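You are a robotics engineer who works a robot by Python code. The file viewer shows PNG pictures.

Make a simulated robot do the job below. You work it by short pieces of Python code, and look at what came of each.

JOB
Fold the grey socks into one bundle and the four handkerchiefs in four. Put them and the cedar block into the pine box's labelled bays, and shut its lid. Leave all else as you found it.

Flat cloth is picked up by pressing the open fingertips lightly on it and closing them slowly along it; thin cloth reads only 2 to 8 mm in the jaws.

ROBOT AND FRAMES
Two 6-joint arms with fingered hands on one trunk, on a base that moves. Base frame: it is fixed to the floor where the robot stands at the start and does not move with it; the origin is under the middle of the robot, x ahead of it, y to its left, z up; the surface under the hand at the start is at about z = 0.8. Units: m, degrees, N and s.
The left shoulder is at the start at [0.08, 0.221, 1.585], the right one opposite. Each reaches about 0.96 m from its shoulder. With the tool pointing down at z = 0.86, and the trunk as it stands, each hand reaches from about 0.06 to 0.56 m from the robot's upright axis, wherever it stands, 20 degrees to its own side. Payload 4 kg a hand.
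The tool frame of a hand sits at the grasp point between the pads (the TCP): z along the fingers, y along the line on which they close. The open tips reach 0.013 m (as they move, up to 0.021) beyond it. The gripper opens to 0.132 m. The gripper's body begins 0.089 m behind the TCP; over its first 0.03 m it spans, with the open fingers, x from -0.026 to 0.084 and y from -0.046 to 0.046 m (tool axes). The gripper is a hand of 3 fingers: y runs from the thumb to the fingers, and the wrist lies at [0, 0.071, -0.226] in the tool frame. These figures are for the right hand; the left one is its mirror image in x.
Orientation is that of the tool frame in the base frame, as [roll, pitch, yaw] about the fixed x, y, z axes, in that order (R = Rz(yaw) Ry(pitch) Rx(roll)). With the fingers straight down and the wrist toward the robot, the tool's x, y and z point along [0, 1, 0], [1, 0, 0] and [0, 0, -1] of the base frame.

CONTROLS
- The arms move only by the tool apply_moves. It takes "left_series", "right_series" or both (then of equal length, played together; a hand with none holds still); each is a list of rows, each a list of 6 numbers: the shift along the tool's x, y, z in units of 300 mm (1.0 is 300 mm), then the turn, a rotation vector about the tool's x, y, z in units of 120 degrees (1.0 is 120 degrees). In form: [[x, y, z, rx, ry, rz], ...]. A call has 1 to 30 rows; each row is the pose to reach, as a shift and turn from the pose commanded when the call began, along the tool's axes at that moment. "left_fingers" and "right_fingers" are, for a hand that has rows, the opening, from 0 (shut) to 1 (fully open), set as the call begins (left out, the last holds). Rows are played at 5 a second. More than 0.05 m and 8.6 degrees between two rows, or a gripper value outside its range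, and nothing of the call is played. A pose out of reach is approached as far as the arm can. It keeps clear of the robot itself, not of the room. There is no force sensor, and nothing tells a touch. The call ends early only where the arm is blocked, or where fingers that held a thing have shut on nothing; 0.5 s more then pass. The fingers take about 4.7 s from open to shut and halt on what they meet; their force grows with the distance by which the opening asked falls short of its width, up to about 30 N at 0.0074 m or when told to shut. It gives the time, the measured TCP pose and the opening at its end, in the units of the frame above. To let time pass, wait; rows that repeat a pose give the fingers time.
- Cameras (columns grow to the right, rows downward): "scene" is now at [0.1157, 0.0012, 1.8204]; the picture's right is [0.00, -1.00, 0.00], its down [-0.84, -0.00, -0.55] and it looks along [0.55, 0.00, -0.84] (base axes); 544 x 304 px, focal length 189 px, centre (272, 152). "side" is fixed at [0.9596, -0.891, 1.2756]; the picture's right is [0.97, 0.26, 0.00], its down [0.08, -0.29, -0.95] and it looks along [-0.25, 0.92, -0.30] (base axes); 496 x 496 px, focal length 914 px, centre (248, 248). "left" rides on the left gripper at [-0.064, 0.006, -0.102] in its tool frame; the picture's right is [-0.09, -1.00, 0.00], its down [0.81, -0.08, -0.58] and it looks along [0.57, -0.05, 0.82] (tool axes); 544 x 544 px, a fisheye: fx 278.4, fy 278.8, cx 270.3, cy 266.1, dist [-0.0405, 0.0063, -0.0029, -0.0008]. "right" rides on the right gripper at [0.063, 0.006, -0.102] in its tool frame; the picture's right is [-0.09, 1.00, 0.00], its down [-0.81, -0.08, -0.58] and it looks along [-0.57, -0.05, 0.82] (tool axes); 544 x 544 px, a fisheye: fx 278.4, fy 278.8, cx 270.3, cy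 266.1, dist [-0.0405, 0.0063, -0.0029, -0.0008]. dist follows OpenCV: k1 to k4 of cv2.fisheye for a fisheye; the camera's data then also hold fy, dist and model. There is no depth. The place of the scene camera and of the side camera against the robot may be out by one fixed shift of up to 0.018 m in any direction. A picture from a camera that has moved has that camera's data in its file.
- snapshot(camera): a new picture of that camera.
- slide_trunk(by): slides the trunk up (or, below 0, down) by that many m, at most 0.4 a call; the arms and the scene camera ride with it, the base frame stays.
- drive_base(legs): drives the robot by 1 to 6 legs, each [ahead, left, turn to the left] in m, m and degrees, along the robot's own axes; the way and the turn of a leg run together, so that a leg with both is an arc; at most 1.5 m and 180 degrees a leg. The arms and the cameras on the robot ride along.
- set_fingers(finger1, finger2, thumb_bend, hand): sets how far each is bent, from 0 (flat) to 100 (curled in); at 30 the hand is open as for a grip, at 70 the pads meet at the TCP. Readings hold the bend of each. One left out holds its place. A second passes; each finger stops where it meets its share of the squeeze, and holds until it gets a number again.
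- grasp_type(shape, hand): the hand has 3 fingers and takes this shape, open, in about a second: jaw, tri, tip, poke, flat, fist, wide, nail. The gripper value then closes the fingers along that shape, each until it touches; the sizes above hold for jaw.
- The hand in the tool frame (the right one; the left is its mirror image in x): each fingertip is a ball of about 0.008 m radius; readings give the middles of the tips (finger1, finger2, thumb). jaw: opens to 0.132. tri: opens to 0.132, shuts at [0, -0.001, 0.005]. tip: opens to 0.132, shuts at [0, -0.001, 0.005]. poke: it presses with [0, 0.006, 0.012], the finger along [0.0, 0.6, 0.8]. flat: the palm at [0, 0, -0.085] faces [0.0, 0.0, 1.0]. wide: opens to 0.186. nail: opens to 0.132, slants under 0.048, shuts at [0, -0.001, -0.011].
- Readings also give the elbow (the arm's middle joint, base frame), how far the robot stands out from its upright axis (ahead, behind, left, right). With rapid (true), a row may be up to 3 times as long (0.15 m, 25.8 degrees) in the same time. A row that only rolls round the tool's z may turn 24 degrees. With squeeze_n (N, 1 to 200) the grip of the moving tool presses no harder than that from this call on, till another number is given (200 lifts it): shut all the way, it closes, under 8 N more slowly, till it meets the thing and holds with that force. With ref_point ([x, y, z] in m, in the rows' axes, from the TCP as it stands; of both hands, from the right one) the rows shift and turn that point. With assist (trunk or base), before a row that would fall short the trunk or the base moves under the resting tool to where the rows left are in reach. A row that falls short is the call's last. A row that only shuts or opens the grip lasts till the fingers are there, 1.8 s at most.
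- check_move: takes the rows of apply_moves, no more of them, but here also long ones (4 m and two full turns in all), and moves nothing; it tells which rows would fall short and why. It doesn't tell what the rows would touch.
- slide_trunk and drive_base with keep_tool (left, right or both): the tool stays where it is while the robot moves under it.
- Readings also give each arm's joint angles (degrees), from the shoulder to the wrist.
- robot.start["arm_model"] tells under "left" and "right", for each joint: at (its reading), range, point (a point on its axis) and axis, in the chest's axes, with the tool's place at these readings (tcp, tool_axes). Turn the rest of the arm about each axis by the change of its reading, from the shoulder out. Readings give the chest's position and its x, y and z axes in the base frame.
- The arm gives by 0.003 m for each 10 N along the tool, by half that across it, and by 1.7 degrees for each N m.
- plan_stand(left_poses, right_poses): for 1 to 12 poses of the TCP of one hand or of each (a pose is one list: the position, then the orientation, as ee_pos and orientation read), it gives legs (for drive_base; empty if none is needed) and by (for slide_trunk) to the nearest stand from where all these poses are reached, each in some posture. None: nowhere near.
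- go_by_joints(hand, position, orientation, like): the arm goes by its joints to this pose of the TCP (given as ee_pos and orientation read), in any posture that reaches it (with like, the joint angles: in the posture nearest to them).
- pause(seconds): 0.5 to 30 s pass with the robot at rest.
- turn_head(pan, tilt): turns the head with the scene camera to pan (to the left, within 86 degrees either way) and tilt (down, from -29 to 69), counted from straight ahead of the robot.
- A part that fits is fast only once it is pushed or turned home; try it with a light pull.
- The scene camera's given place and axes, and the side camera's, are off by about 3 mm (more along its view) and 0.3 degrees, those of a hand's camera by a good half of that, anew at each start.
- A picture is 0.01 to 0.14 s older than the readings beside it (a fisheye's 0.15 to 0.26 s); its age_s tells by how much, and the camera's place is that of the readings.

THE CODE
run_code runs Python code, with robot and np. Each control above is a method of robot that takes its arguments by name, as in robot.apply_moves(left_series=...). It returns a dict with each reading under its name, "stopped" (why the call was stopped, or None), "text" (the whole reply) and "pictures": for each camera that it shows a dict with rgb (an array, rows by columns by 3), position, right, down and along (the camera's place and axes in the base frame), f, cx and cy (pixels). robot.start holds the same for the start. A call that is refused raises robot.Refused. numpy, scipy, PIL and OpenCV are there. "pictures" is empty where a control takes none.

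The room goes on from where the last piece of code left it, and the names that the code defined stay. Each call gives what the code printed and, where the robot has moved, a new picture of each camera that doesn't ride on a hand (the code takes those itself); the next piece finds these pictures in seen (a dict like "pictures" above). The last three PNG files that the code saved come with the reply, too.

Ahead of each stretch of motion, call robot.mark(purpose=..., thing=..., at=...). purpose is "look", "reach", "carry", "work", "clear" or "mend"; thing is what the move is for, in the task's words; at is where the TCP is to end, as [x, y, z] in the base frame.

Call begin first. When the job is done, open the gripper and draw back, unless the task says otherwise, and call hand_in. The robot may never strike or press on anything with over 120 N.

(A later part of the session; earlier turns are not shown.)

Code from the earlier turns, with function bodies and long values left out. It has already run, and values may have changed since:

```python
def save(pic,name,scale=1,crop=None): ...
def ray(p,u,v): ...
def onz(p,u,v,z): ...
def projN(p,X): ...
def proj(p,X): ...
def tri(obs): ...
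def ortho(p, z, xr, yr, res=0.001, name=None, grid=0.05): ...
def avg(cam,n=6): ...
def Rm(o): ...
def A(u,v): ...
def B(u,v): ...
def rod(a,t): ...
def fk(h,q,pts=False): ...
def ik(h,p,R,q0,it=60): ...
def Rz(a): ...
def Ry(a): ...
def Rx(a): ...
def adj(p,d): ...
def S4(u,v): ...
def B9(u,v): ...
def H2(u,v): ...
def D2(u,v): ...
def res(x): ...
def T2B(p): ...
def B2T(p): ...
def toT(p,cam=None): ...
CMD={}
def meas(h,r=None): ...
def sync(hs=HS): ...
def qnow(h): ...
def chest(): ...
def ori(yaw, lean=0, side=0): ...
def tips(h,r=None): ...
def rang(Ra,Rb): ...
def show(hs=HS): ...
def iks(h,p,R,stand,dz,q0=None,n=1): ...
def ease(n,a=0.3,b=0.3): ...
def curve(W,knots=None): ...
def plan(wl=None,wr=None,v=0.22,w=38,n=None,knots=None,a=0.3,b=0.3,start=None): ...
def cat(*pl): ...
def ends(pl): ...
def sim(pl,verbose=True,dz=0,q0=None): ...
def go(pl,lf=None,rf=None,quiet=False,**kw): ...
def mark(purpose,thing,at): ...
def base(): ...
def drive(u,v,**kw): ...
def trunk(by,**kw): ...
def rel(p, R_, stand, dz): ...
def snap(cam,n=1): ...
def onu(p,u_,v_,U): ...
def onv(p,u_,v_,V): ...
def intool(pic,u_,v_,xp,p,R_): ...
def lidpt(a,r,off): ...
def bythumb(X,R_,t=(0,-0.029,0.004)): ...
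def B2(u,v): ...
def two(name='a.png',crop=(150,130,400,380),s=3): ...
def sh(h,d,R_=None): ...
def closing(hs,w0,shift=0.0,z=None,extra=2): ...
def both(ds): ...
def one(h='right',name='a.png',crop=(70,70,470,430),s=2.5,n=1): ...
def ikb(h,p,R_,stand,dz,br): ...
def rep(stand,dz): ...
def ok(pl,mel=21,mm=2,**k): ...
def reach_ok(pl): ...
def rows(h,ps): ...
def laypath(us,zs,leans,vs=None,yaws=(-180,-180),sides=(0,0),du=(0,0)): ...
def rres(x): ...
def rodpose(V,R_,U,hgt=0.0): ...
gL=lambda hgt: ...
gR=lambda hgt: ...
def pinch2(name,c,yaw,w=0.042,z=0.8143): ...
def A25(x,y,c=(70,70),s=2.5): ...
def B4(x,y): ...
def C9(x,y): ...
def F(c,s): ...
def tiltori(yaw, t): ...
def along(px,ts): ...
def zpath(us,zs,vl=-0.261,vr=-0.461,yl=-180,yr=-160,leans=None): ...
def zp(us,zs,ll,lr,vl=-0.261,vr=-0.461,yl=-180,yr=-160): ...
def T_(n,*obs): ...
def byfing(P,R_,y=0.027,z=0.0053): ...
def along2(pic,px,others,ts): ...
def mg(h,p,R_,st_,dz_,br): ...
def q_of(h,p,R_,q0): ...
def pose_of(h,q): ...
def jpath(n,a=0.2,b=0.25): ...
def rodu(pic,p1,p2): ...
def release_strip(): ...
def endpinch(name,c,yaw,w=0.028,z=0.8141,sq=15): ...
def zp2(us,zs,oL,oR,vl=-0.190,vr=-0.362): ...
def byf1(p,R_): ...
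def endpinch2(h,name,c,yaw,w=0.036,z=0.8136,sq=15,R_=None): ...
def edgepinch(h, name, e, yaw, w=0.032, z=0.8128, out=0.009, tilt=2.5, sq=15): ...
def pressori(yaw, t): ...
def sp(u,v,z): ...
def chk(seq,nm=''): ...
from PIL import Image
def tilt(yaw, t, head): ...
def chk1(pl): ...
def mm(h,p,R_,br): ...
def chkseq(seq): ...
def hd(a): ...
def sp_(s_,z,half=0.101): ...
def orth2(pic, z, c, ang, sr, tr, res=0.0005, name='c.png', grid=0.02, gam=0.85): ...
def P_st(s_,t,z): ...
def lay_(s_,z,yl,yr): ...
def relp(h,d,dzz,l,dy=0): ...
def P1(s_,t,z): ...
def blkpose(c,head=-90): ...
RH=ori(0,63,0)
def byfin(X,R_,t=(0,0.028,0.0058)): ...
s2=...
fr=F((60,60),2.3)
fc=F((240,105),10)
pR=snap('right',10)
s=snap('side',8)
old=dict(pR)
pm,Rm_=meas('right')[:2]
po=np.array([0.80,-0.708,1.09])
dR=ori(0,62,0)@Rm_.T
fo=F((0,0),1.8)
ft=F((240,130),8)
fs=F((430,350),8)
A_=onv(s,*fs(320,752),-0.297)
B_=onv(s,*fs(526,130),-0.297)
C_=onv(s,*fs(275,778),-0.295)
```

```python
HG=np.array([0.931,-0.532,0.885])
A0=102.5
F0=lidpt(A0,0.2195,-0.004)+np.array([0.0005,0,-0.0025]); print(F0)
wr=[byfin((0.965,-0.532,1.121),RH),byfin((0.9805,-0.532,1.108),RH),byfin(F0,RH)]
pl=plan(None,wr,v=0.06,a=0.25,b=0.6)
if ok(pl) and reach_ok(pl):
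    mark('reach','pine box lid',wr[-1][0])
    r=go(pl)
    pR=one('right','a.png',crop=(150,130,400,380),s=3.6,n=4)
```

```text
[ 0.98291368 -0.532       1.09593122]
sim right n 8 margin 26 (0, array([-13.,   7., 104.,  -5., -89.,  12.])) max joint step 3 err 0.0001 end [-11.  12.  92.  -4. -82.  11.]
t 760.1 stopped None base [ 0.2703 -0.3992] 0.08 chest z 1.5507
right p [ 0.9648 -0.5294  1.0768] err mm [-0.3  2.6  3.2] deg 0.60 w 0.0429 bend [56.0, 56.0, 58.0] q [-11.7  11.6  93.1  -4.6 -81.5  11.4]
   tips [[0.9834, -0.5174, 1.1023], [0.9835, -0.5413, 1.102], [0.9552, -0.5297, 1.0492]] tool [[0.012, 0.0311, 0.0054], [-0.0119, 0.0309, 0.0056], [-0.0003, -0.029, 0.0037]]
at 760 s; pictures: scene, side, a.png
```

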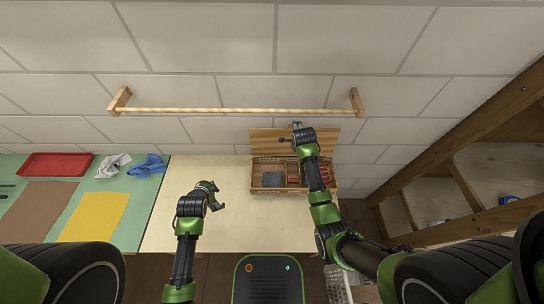

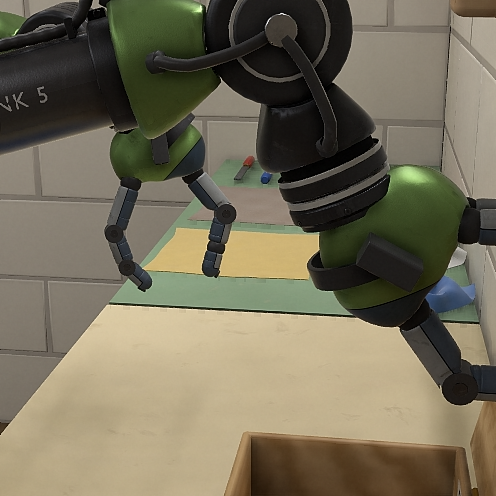

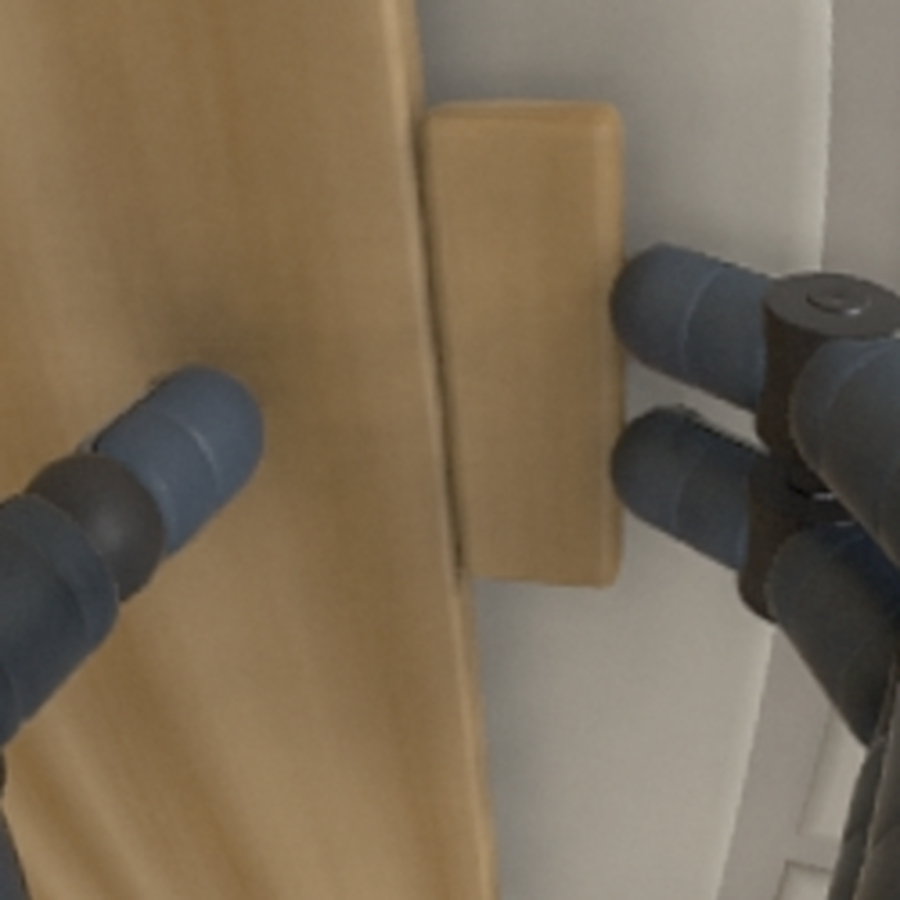

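```python
wr=[byfin(lidpt(a,0.2192,-0.0045),ori(0,l,0)) for a,l in ((97,65.5),(90,68.5),(83,72))]
pl=plan(None,wr,v=0.06,a=0.3,b=0.3)
if ok(pl) and reach_ok(pl):
    mark('work','pine box lid',wr[-1][0])
    r=go(pl)
    pR=one('right','a.png',crop=(100,80,450,430),s=2.6,n=3)
```

```text
sim right n 8 margin 34 (0, array([-11.,  12.,  93.,  -5., -81.,  11.])) max joint step 2 err 0.0000 end [-14.  -2. 105.  -8. -72.  14.]
t 762.4 stopped None base [ 0.2703 -0.3993] 0.08 chest z 1.5507
right p [ 0.894  -0.5295  1.0812] err mm [-0.6  2.5  2.9] deg 0.50 w 0.0391 bend [58.0, 58.0, 58.0] q [-14.6  -2.7 106.1  -8.1 -71.8  14.9]
   tips [[0.9067, -0.5175, 1.1051], [0.9067, -0.5415, 1.1049], [0.8888, -0.5298, 1.0524]] tool [[0.012, 0.0266, 0.005], [-0.012, 0.0264, 0.005], [-0.0003, -0.029, 0.0037]]
at 762 s; pictures: scene, side, a.png
```

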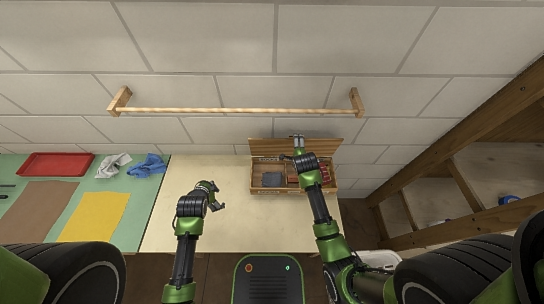

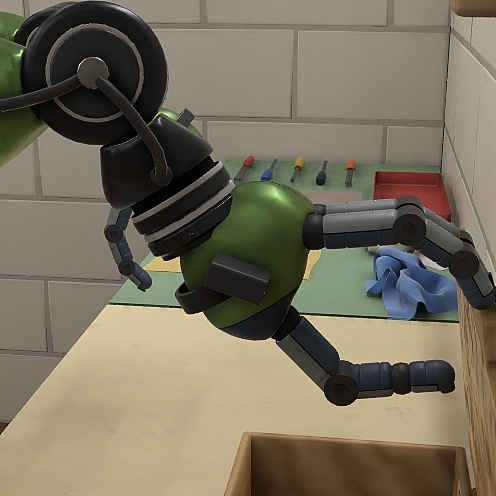

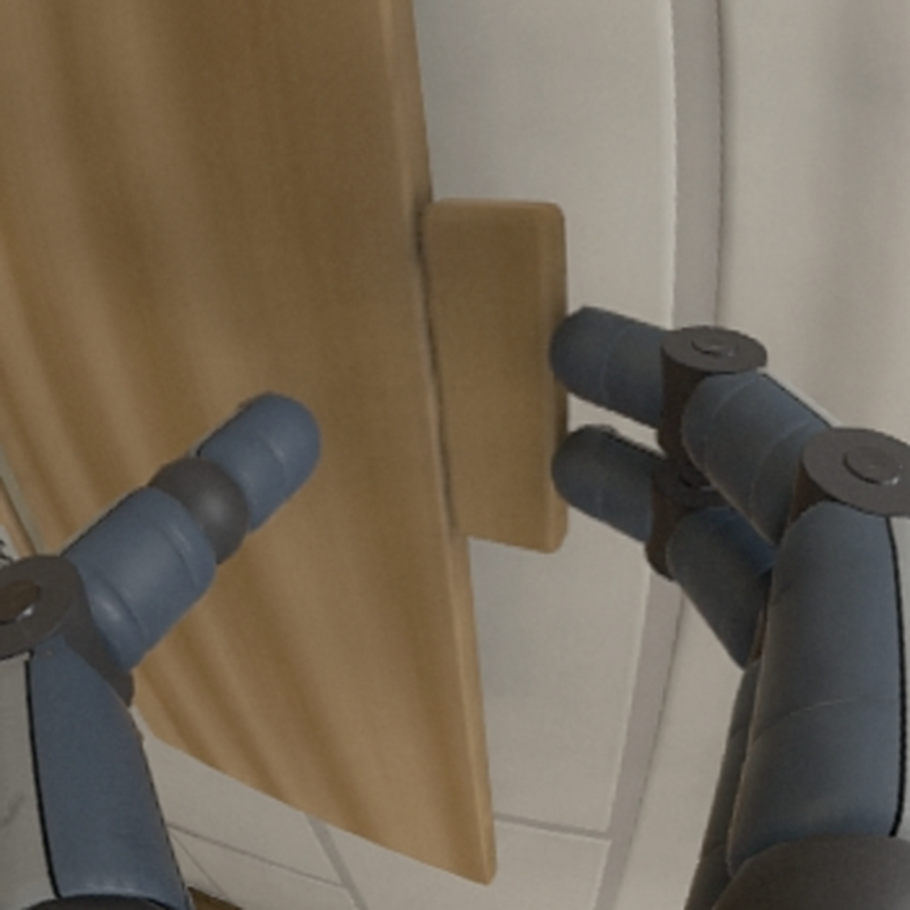

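```python
def lp(a,r_,l,off=0.0095): return bythumb(lidpt(a,r_,off),ori(0,l,0))
pl=plan(None,[lp(83,0.176,68,0.014),lp(82.5,0.175,60),lp(81,0.160,58)],v=0.06,w=25,a=0.3,b=0.15)
arc=[lp(72,0.163,60),lp(60,0.168,64),lp(45,0.177,69),lp(30,0.189,75),lp(18,0.199,80)]
pl=cat(pl,plan(None,arc,v=0.12,w=25,a=0.2,b=0.3,start={'right':pl['right'][-1]}))
fin=[lp(8,0.203,83),lp(0,0.204,84)]
print([mm('right',*x,1) for x in arc+fin])
if ok(pl) and reach_ok(pl):
    mark('work','pine box lid',fin[-1][0])
    r=go(pl)
    pR=one('right','a.png',crop=(40,40,480,480),s=2.1,n=3)
    pL=one('left','b.png',crop=(150,200,450,480),s=3.2,n=3)
```

```text
[(28, [-13, 1, 106, -5, -87, 13]), (35, [-15, -6, 110, -6, -80, 15]), (36, [-18, -15, 111, -9, -69, 19]), (39, [-22, -22, 108, -16, -54, 28]), (41, [-26, -25, 101, -25, -42, 40]), (42, [-29, -24, 92, -36, -34, 53]), (44, [-29, -22, 85, -43, -30, 61])]
sim right n 18 margin 25 (5, array([-12.,   6., 102.,  -4., -90.,  12.])) max joint step 7 err 0.0000 end [-26. -24. 100. -25. -42.  39.]
t 766.6 stopped None base [ 0.2703 -0.3993] 0.08 chest z 1.5506
right p [ 0.7391 -0.5301  0.9665] err mm [-0.8  1.9 -0.2] deg 0.40 w 0.0391 bend [58.0, 58.0, 58.0] q [-26.9 -24.7 101.  -25.5 -42.5  40.2]
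   tips [[0.7487, -0.5174, 0.9932], [0.7493, -0.5424, 0.9937], [0.7387, -0.5306, 0.9357]] tool [[0.0125, 0.028, 0.0047], [-0.0125, 0.0285, 0.0052], [-0.0004, -0.0304, 0.005]]
at 767 s; pictures: scene, side, a.png, b.png
```

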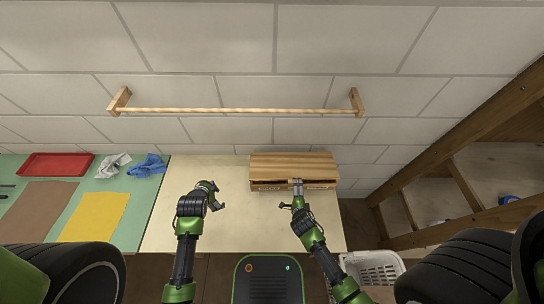

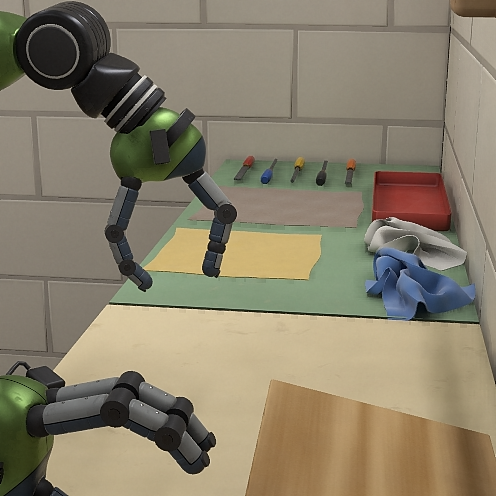

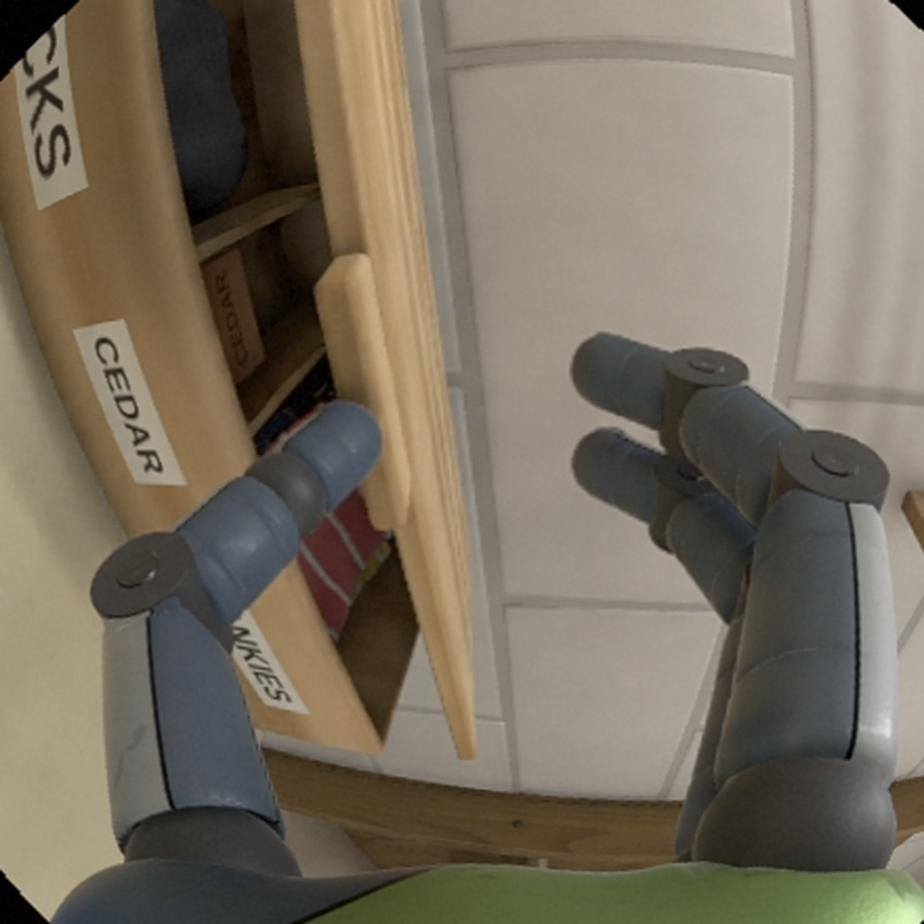

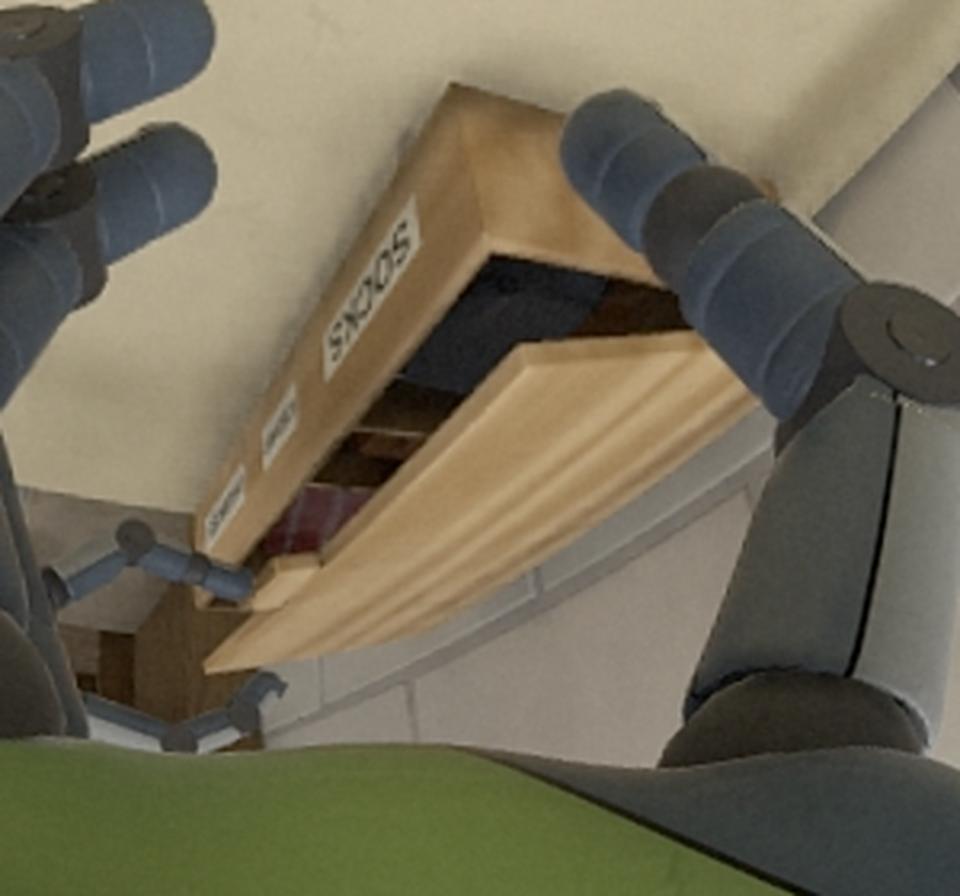

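```python
fin=[lp(9,0.203,82),lp(2,0.205,83),lp(-1.8,0.206,83)]
pl=plan(None,fin,v=0.07,w=25,a=0.25,b=0.5)
if ok(pl) and reach_ok(pl):
    mark('work','pine box lid',fin[-1][0])
    r=go(pl)
    pR=one('right','a.png',crop=(40,40,480,480),s=2.1,n=3)
    pL=one('left','b.png',crop=(150,200,450,480),s=3.2,n=3)
```

```text
sim right n 7 margin 42 (0, array([-27., -24.,  99., -26., -41.,  41.])) max joint step 4 err 0.0000 end [-29. -21.  84. -41. -30.  59.]
t 768.7 stopped None base [ 0.2703 -0.3993] 0.08 chest z 1.5507
right p [ 0.724  -0.5298  0.8986] err mm [-1.   2.2  0.3] deg 0.43 w 0.0407 bend [58.0, 58.0, 57.0] q [-29.8 -21.7  84.3 -41.5 -30.7  59.6]
   tips [[0.7322, -0.5171, 0.9257], [0.7327, -0.5421, 0.9263], [0.724, -0.5302, 0.8695]] tool [[0.0125, 0.028, 0.0047], [-0.0125, 0.0285, 0.0052], [-0.0002, -0.0289, 0.0037]]
at 769 s; pictures: scene, side, a.png, b.png
```

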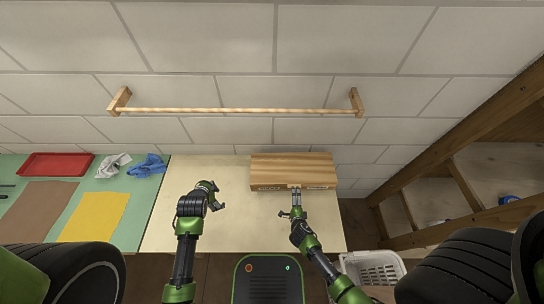

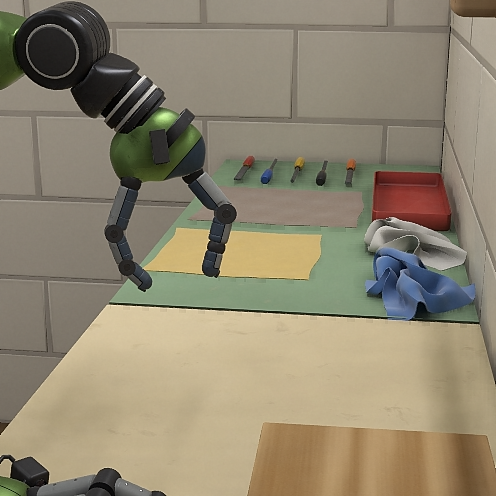

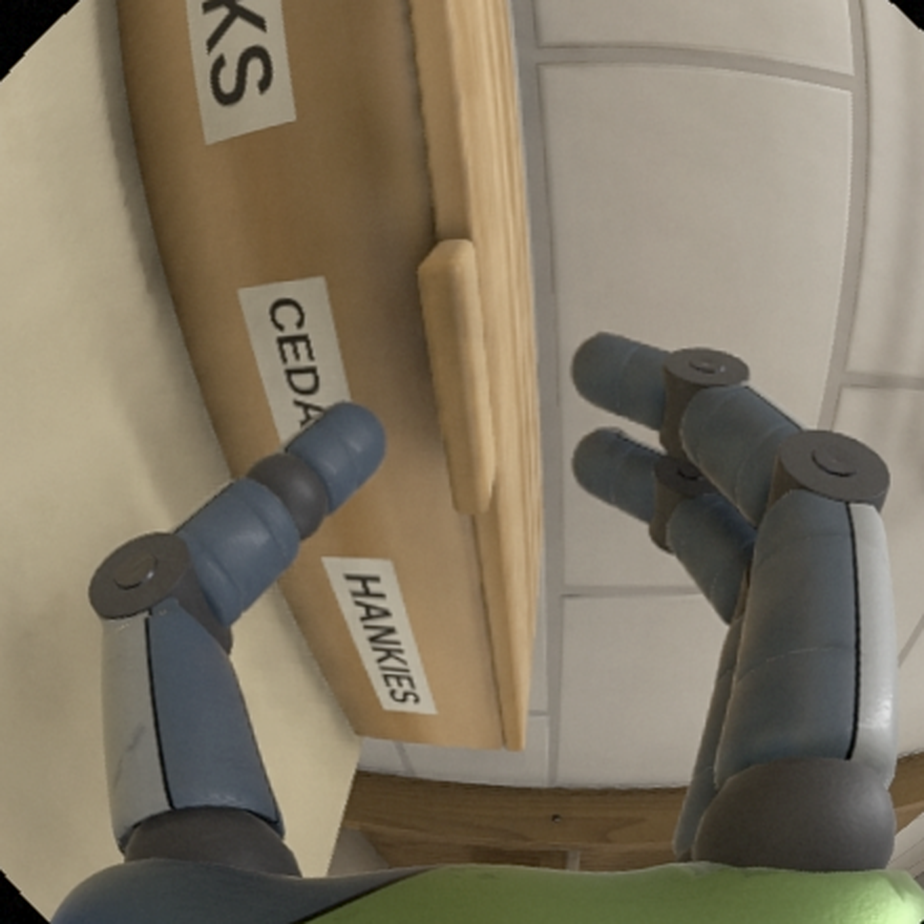

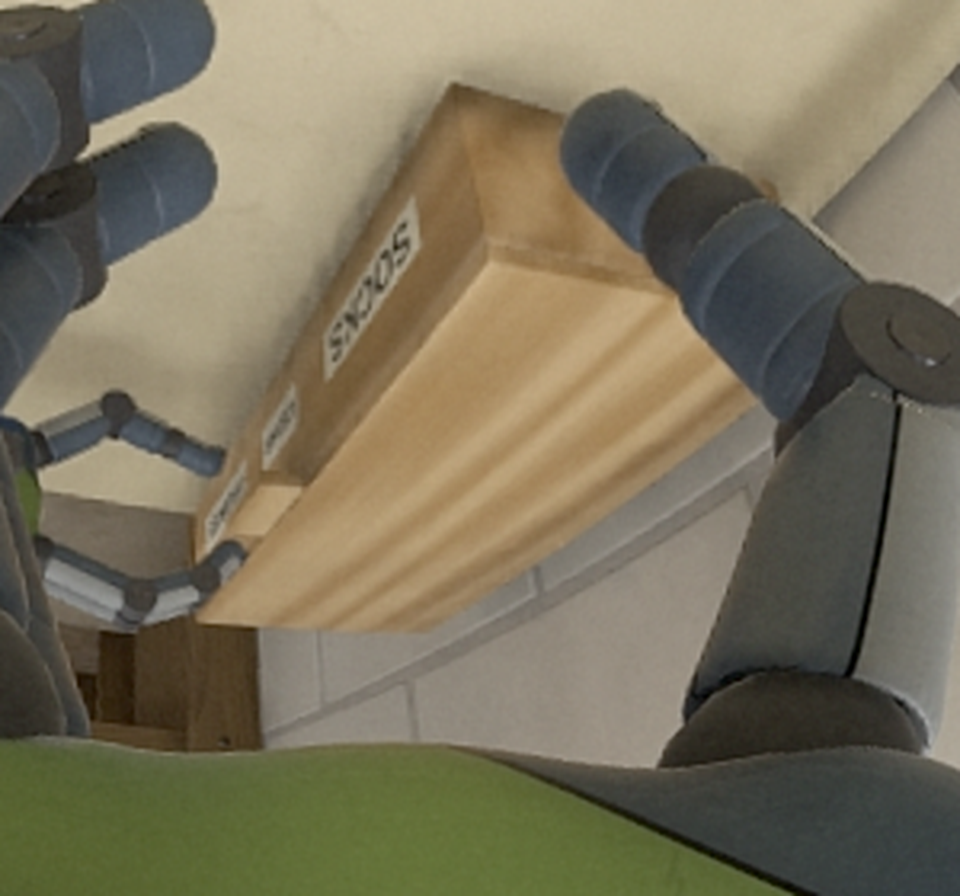

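```python
pq,Rq=CMD['right']
wr=[(pq+np.array([-0.04,-0.005,0.003]),ori(0,80,0)),((0.655,-0.58,0.96),ori(0,72,0)),((0.65,-0.62,1.01),ori(0,66,0))]
wl=[((0.65,-0.183,1.0),ori(-161,10,-10)),((0.635,-0.172,1.012),ori(-160,10,-10)),((0.625,-0.165,1.02),ori(-160,10,-10))]
pl=plan(wl,wr,v=0.14,w=25,a=0.3,b=0.4)
if ok(pl) and reach_ok(pl):
    mark('clear','pine box lid',wr[-1][0])
    r=go(pl,lf=0.09,rf=0.09)
    s2=snap('scene',6); Image.fromarray(s2['rgb']).resize((1360,760),Image.LANCZOS).save('c.png')
    st=robot.start['pictures']
    Image.fromarray(np.hstack([st['side']['rgb'],snap('side',3)['rgb']])).resize((1488,744),Image.LANCZOS).save('b.png')
    Image.fromarray(st['scene']['rgb']).resize((1360,760),Image.LANCZOS).save('a.png')
```

```text
sim left n 11 margin 8 (10, array([   9.,  -32.,  132.,    1.,  -52., -164.])) max joint step 1 err 0.0001 end [   9.  -32.  132.    1.  -52. -164.]
sim right n 11 margin 23 (10, array([ -1., -40., 124.,  -0., -58.,   1.])) max joint step 11 err 0.0000 end [ -1. -40. 124.  -0. -58.   1.]
t 772.3 stopped None base [ 0.2703 -0.3993] 0.08 chest z 1.5507
left p [ 0.6245 -0.1636  1.0194] err mm [-0.5  1.4 -0.6] deg 0.41 w 0.0889 bend [43.0, 43.0, 43.0] q [   9.9  -33.   131.8    2.   -51.3 -164.9]
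   tips [[0.5731, -0.173, 1.0064], [0.5805, -0.1943, 1.0105], [0.6756, -0.1446, 1.0211]] tool [[-0.0114, 0.0524, 0.0051], [0.0115, 0.0528, 0.0061], [-0.0001, -0.0544, 0.0041]]
right p [ 0.6503 -0.6177  1.0101] err mm [0.3 2.3 0.1] deg 0.40 w 0.0897 bend [43.0, 43.0, 43.0] q [ -1.4 -40.2 124.1  -0.8 -57.6   1.3]
   tips [[0.6763, -0.6053, 1.0562], [0.6764, -0.6291, 1.0564], [0.6319, -0.6175, 0.9582]] tool [[0.0121, 0.0527, 0.0053], [-0.0117, 0.0528, 0.0053], [0.0004, -0.0549, 0.004]]
at 772 s; pictures: scene, side, c.png, b.png, a.png
```

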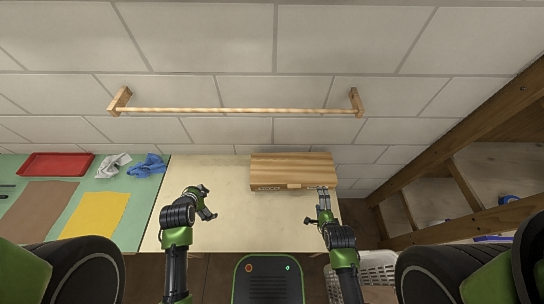

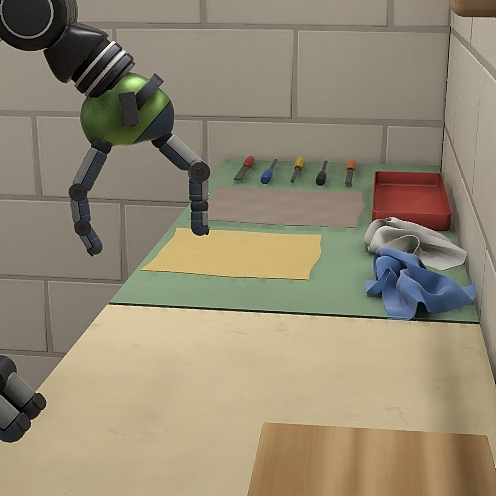

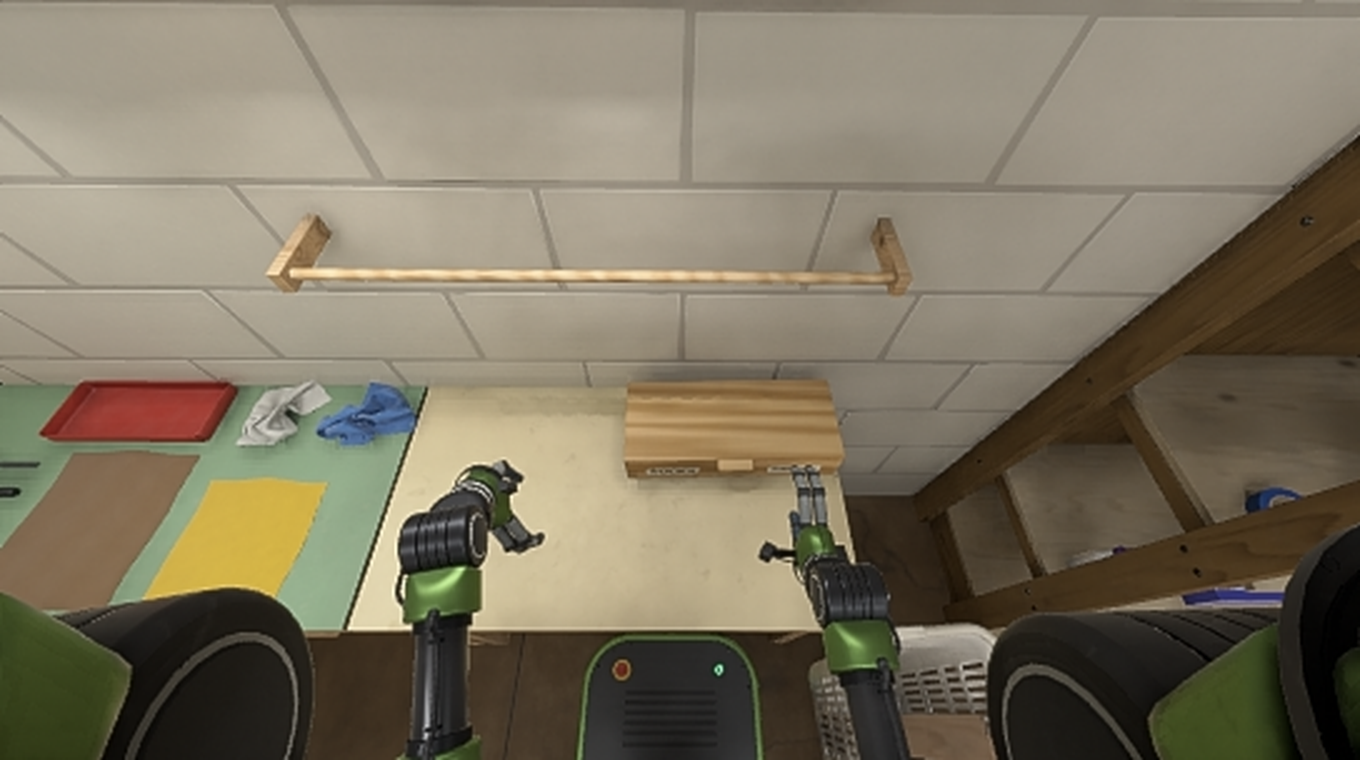

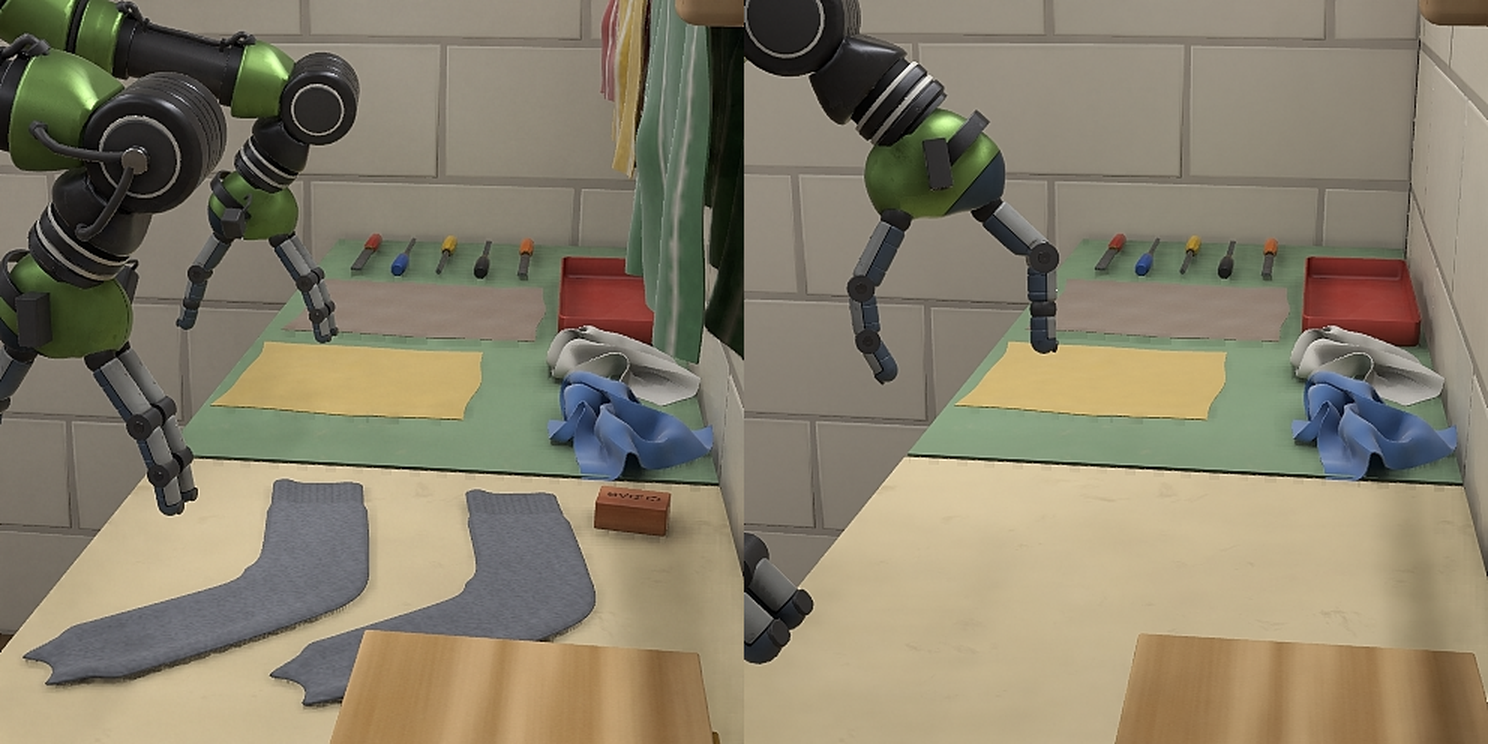

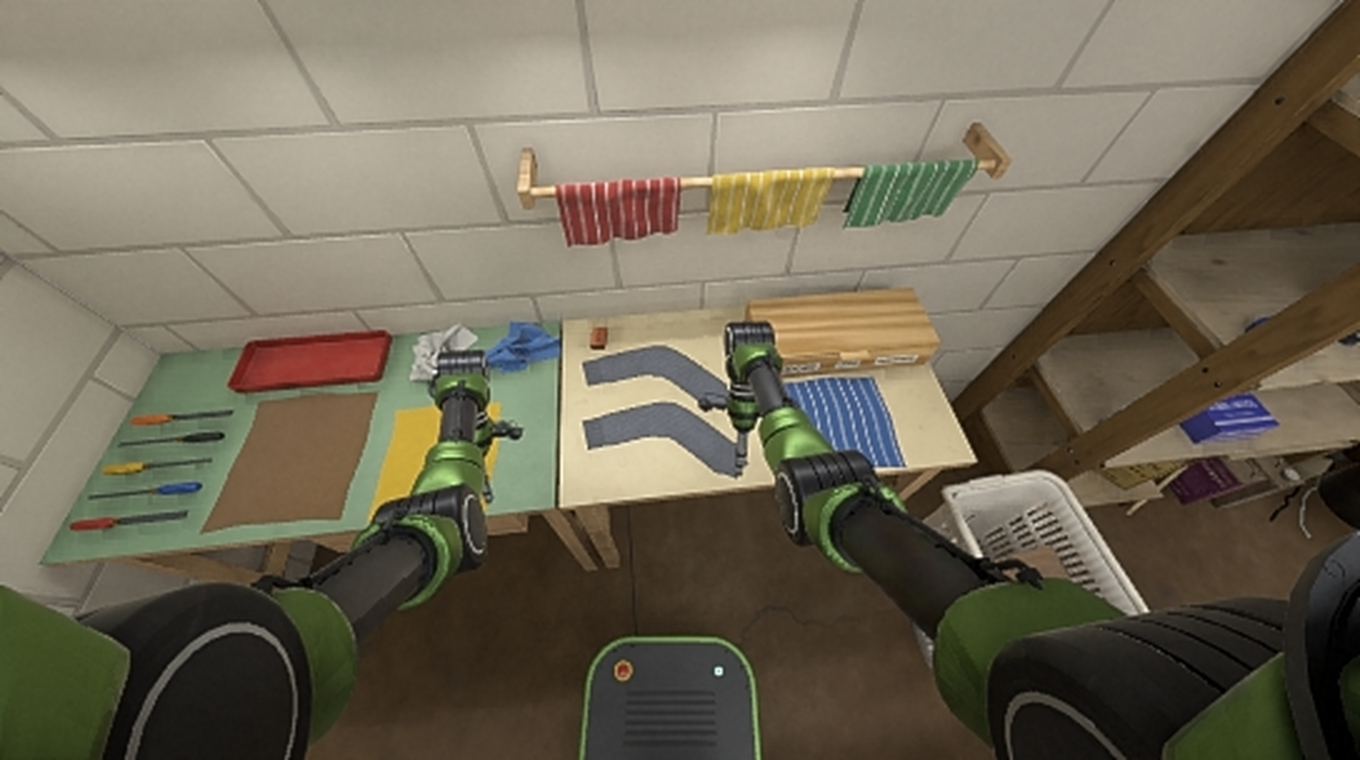

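Request:
hand_in()

```text
Handed in.
```

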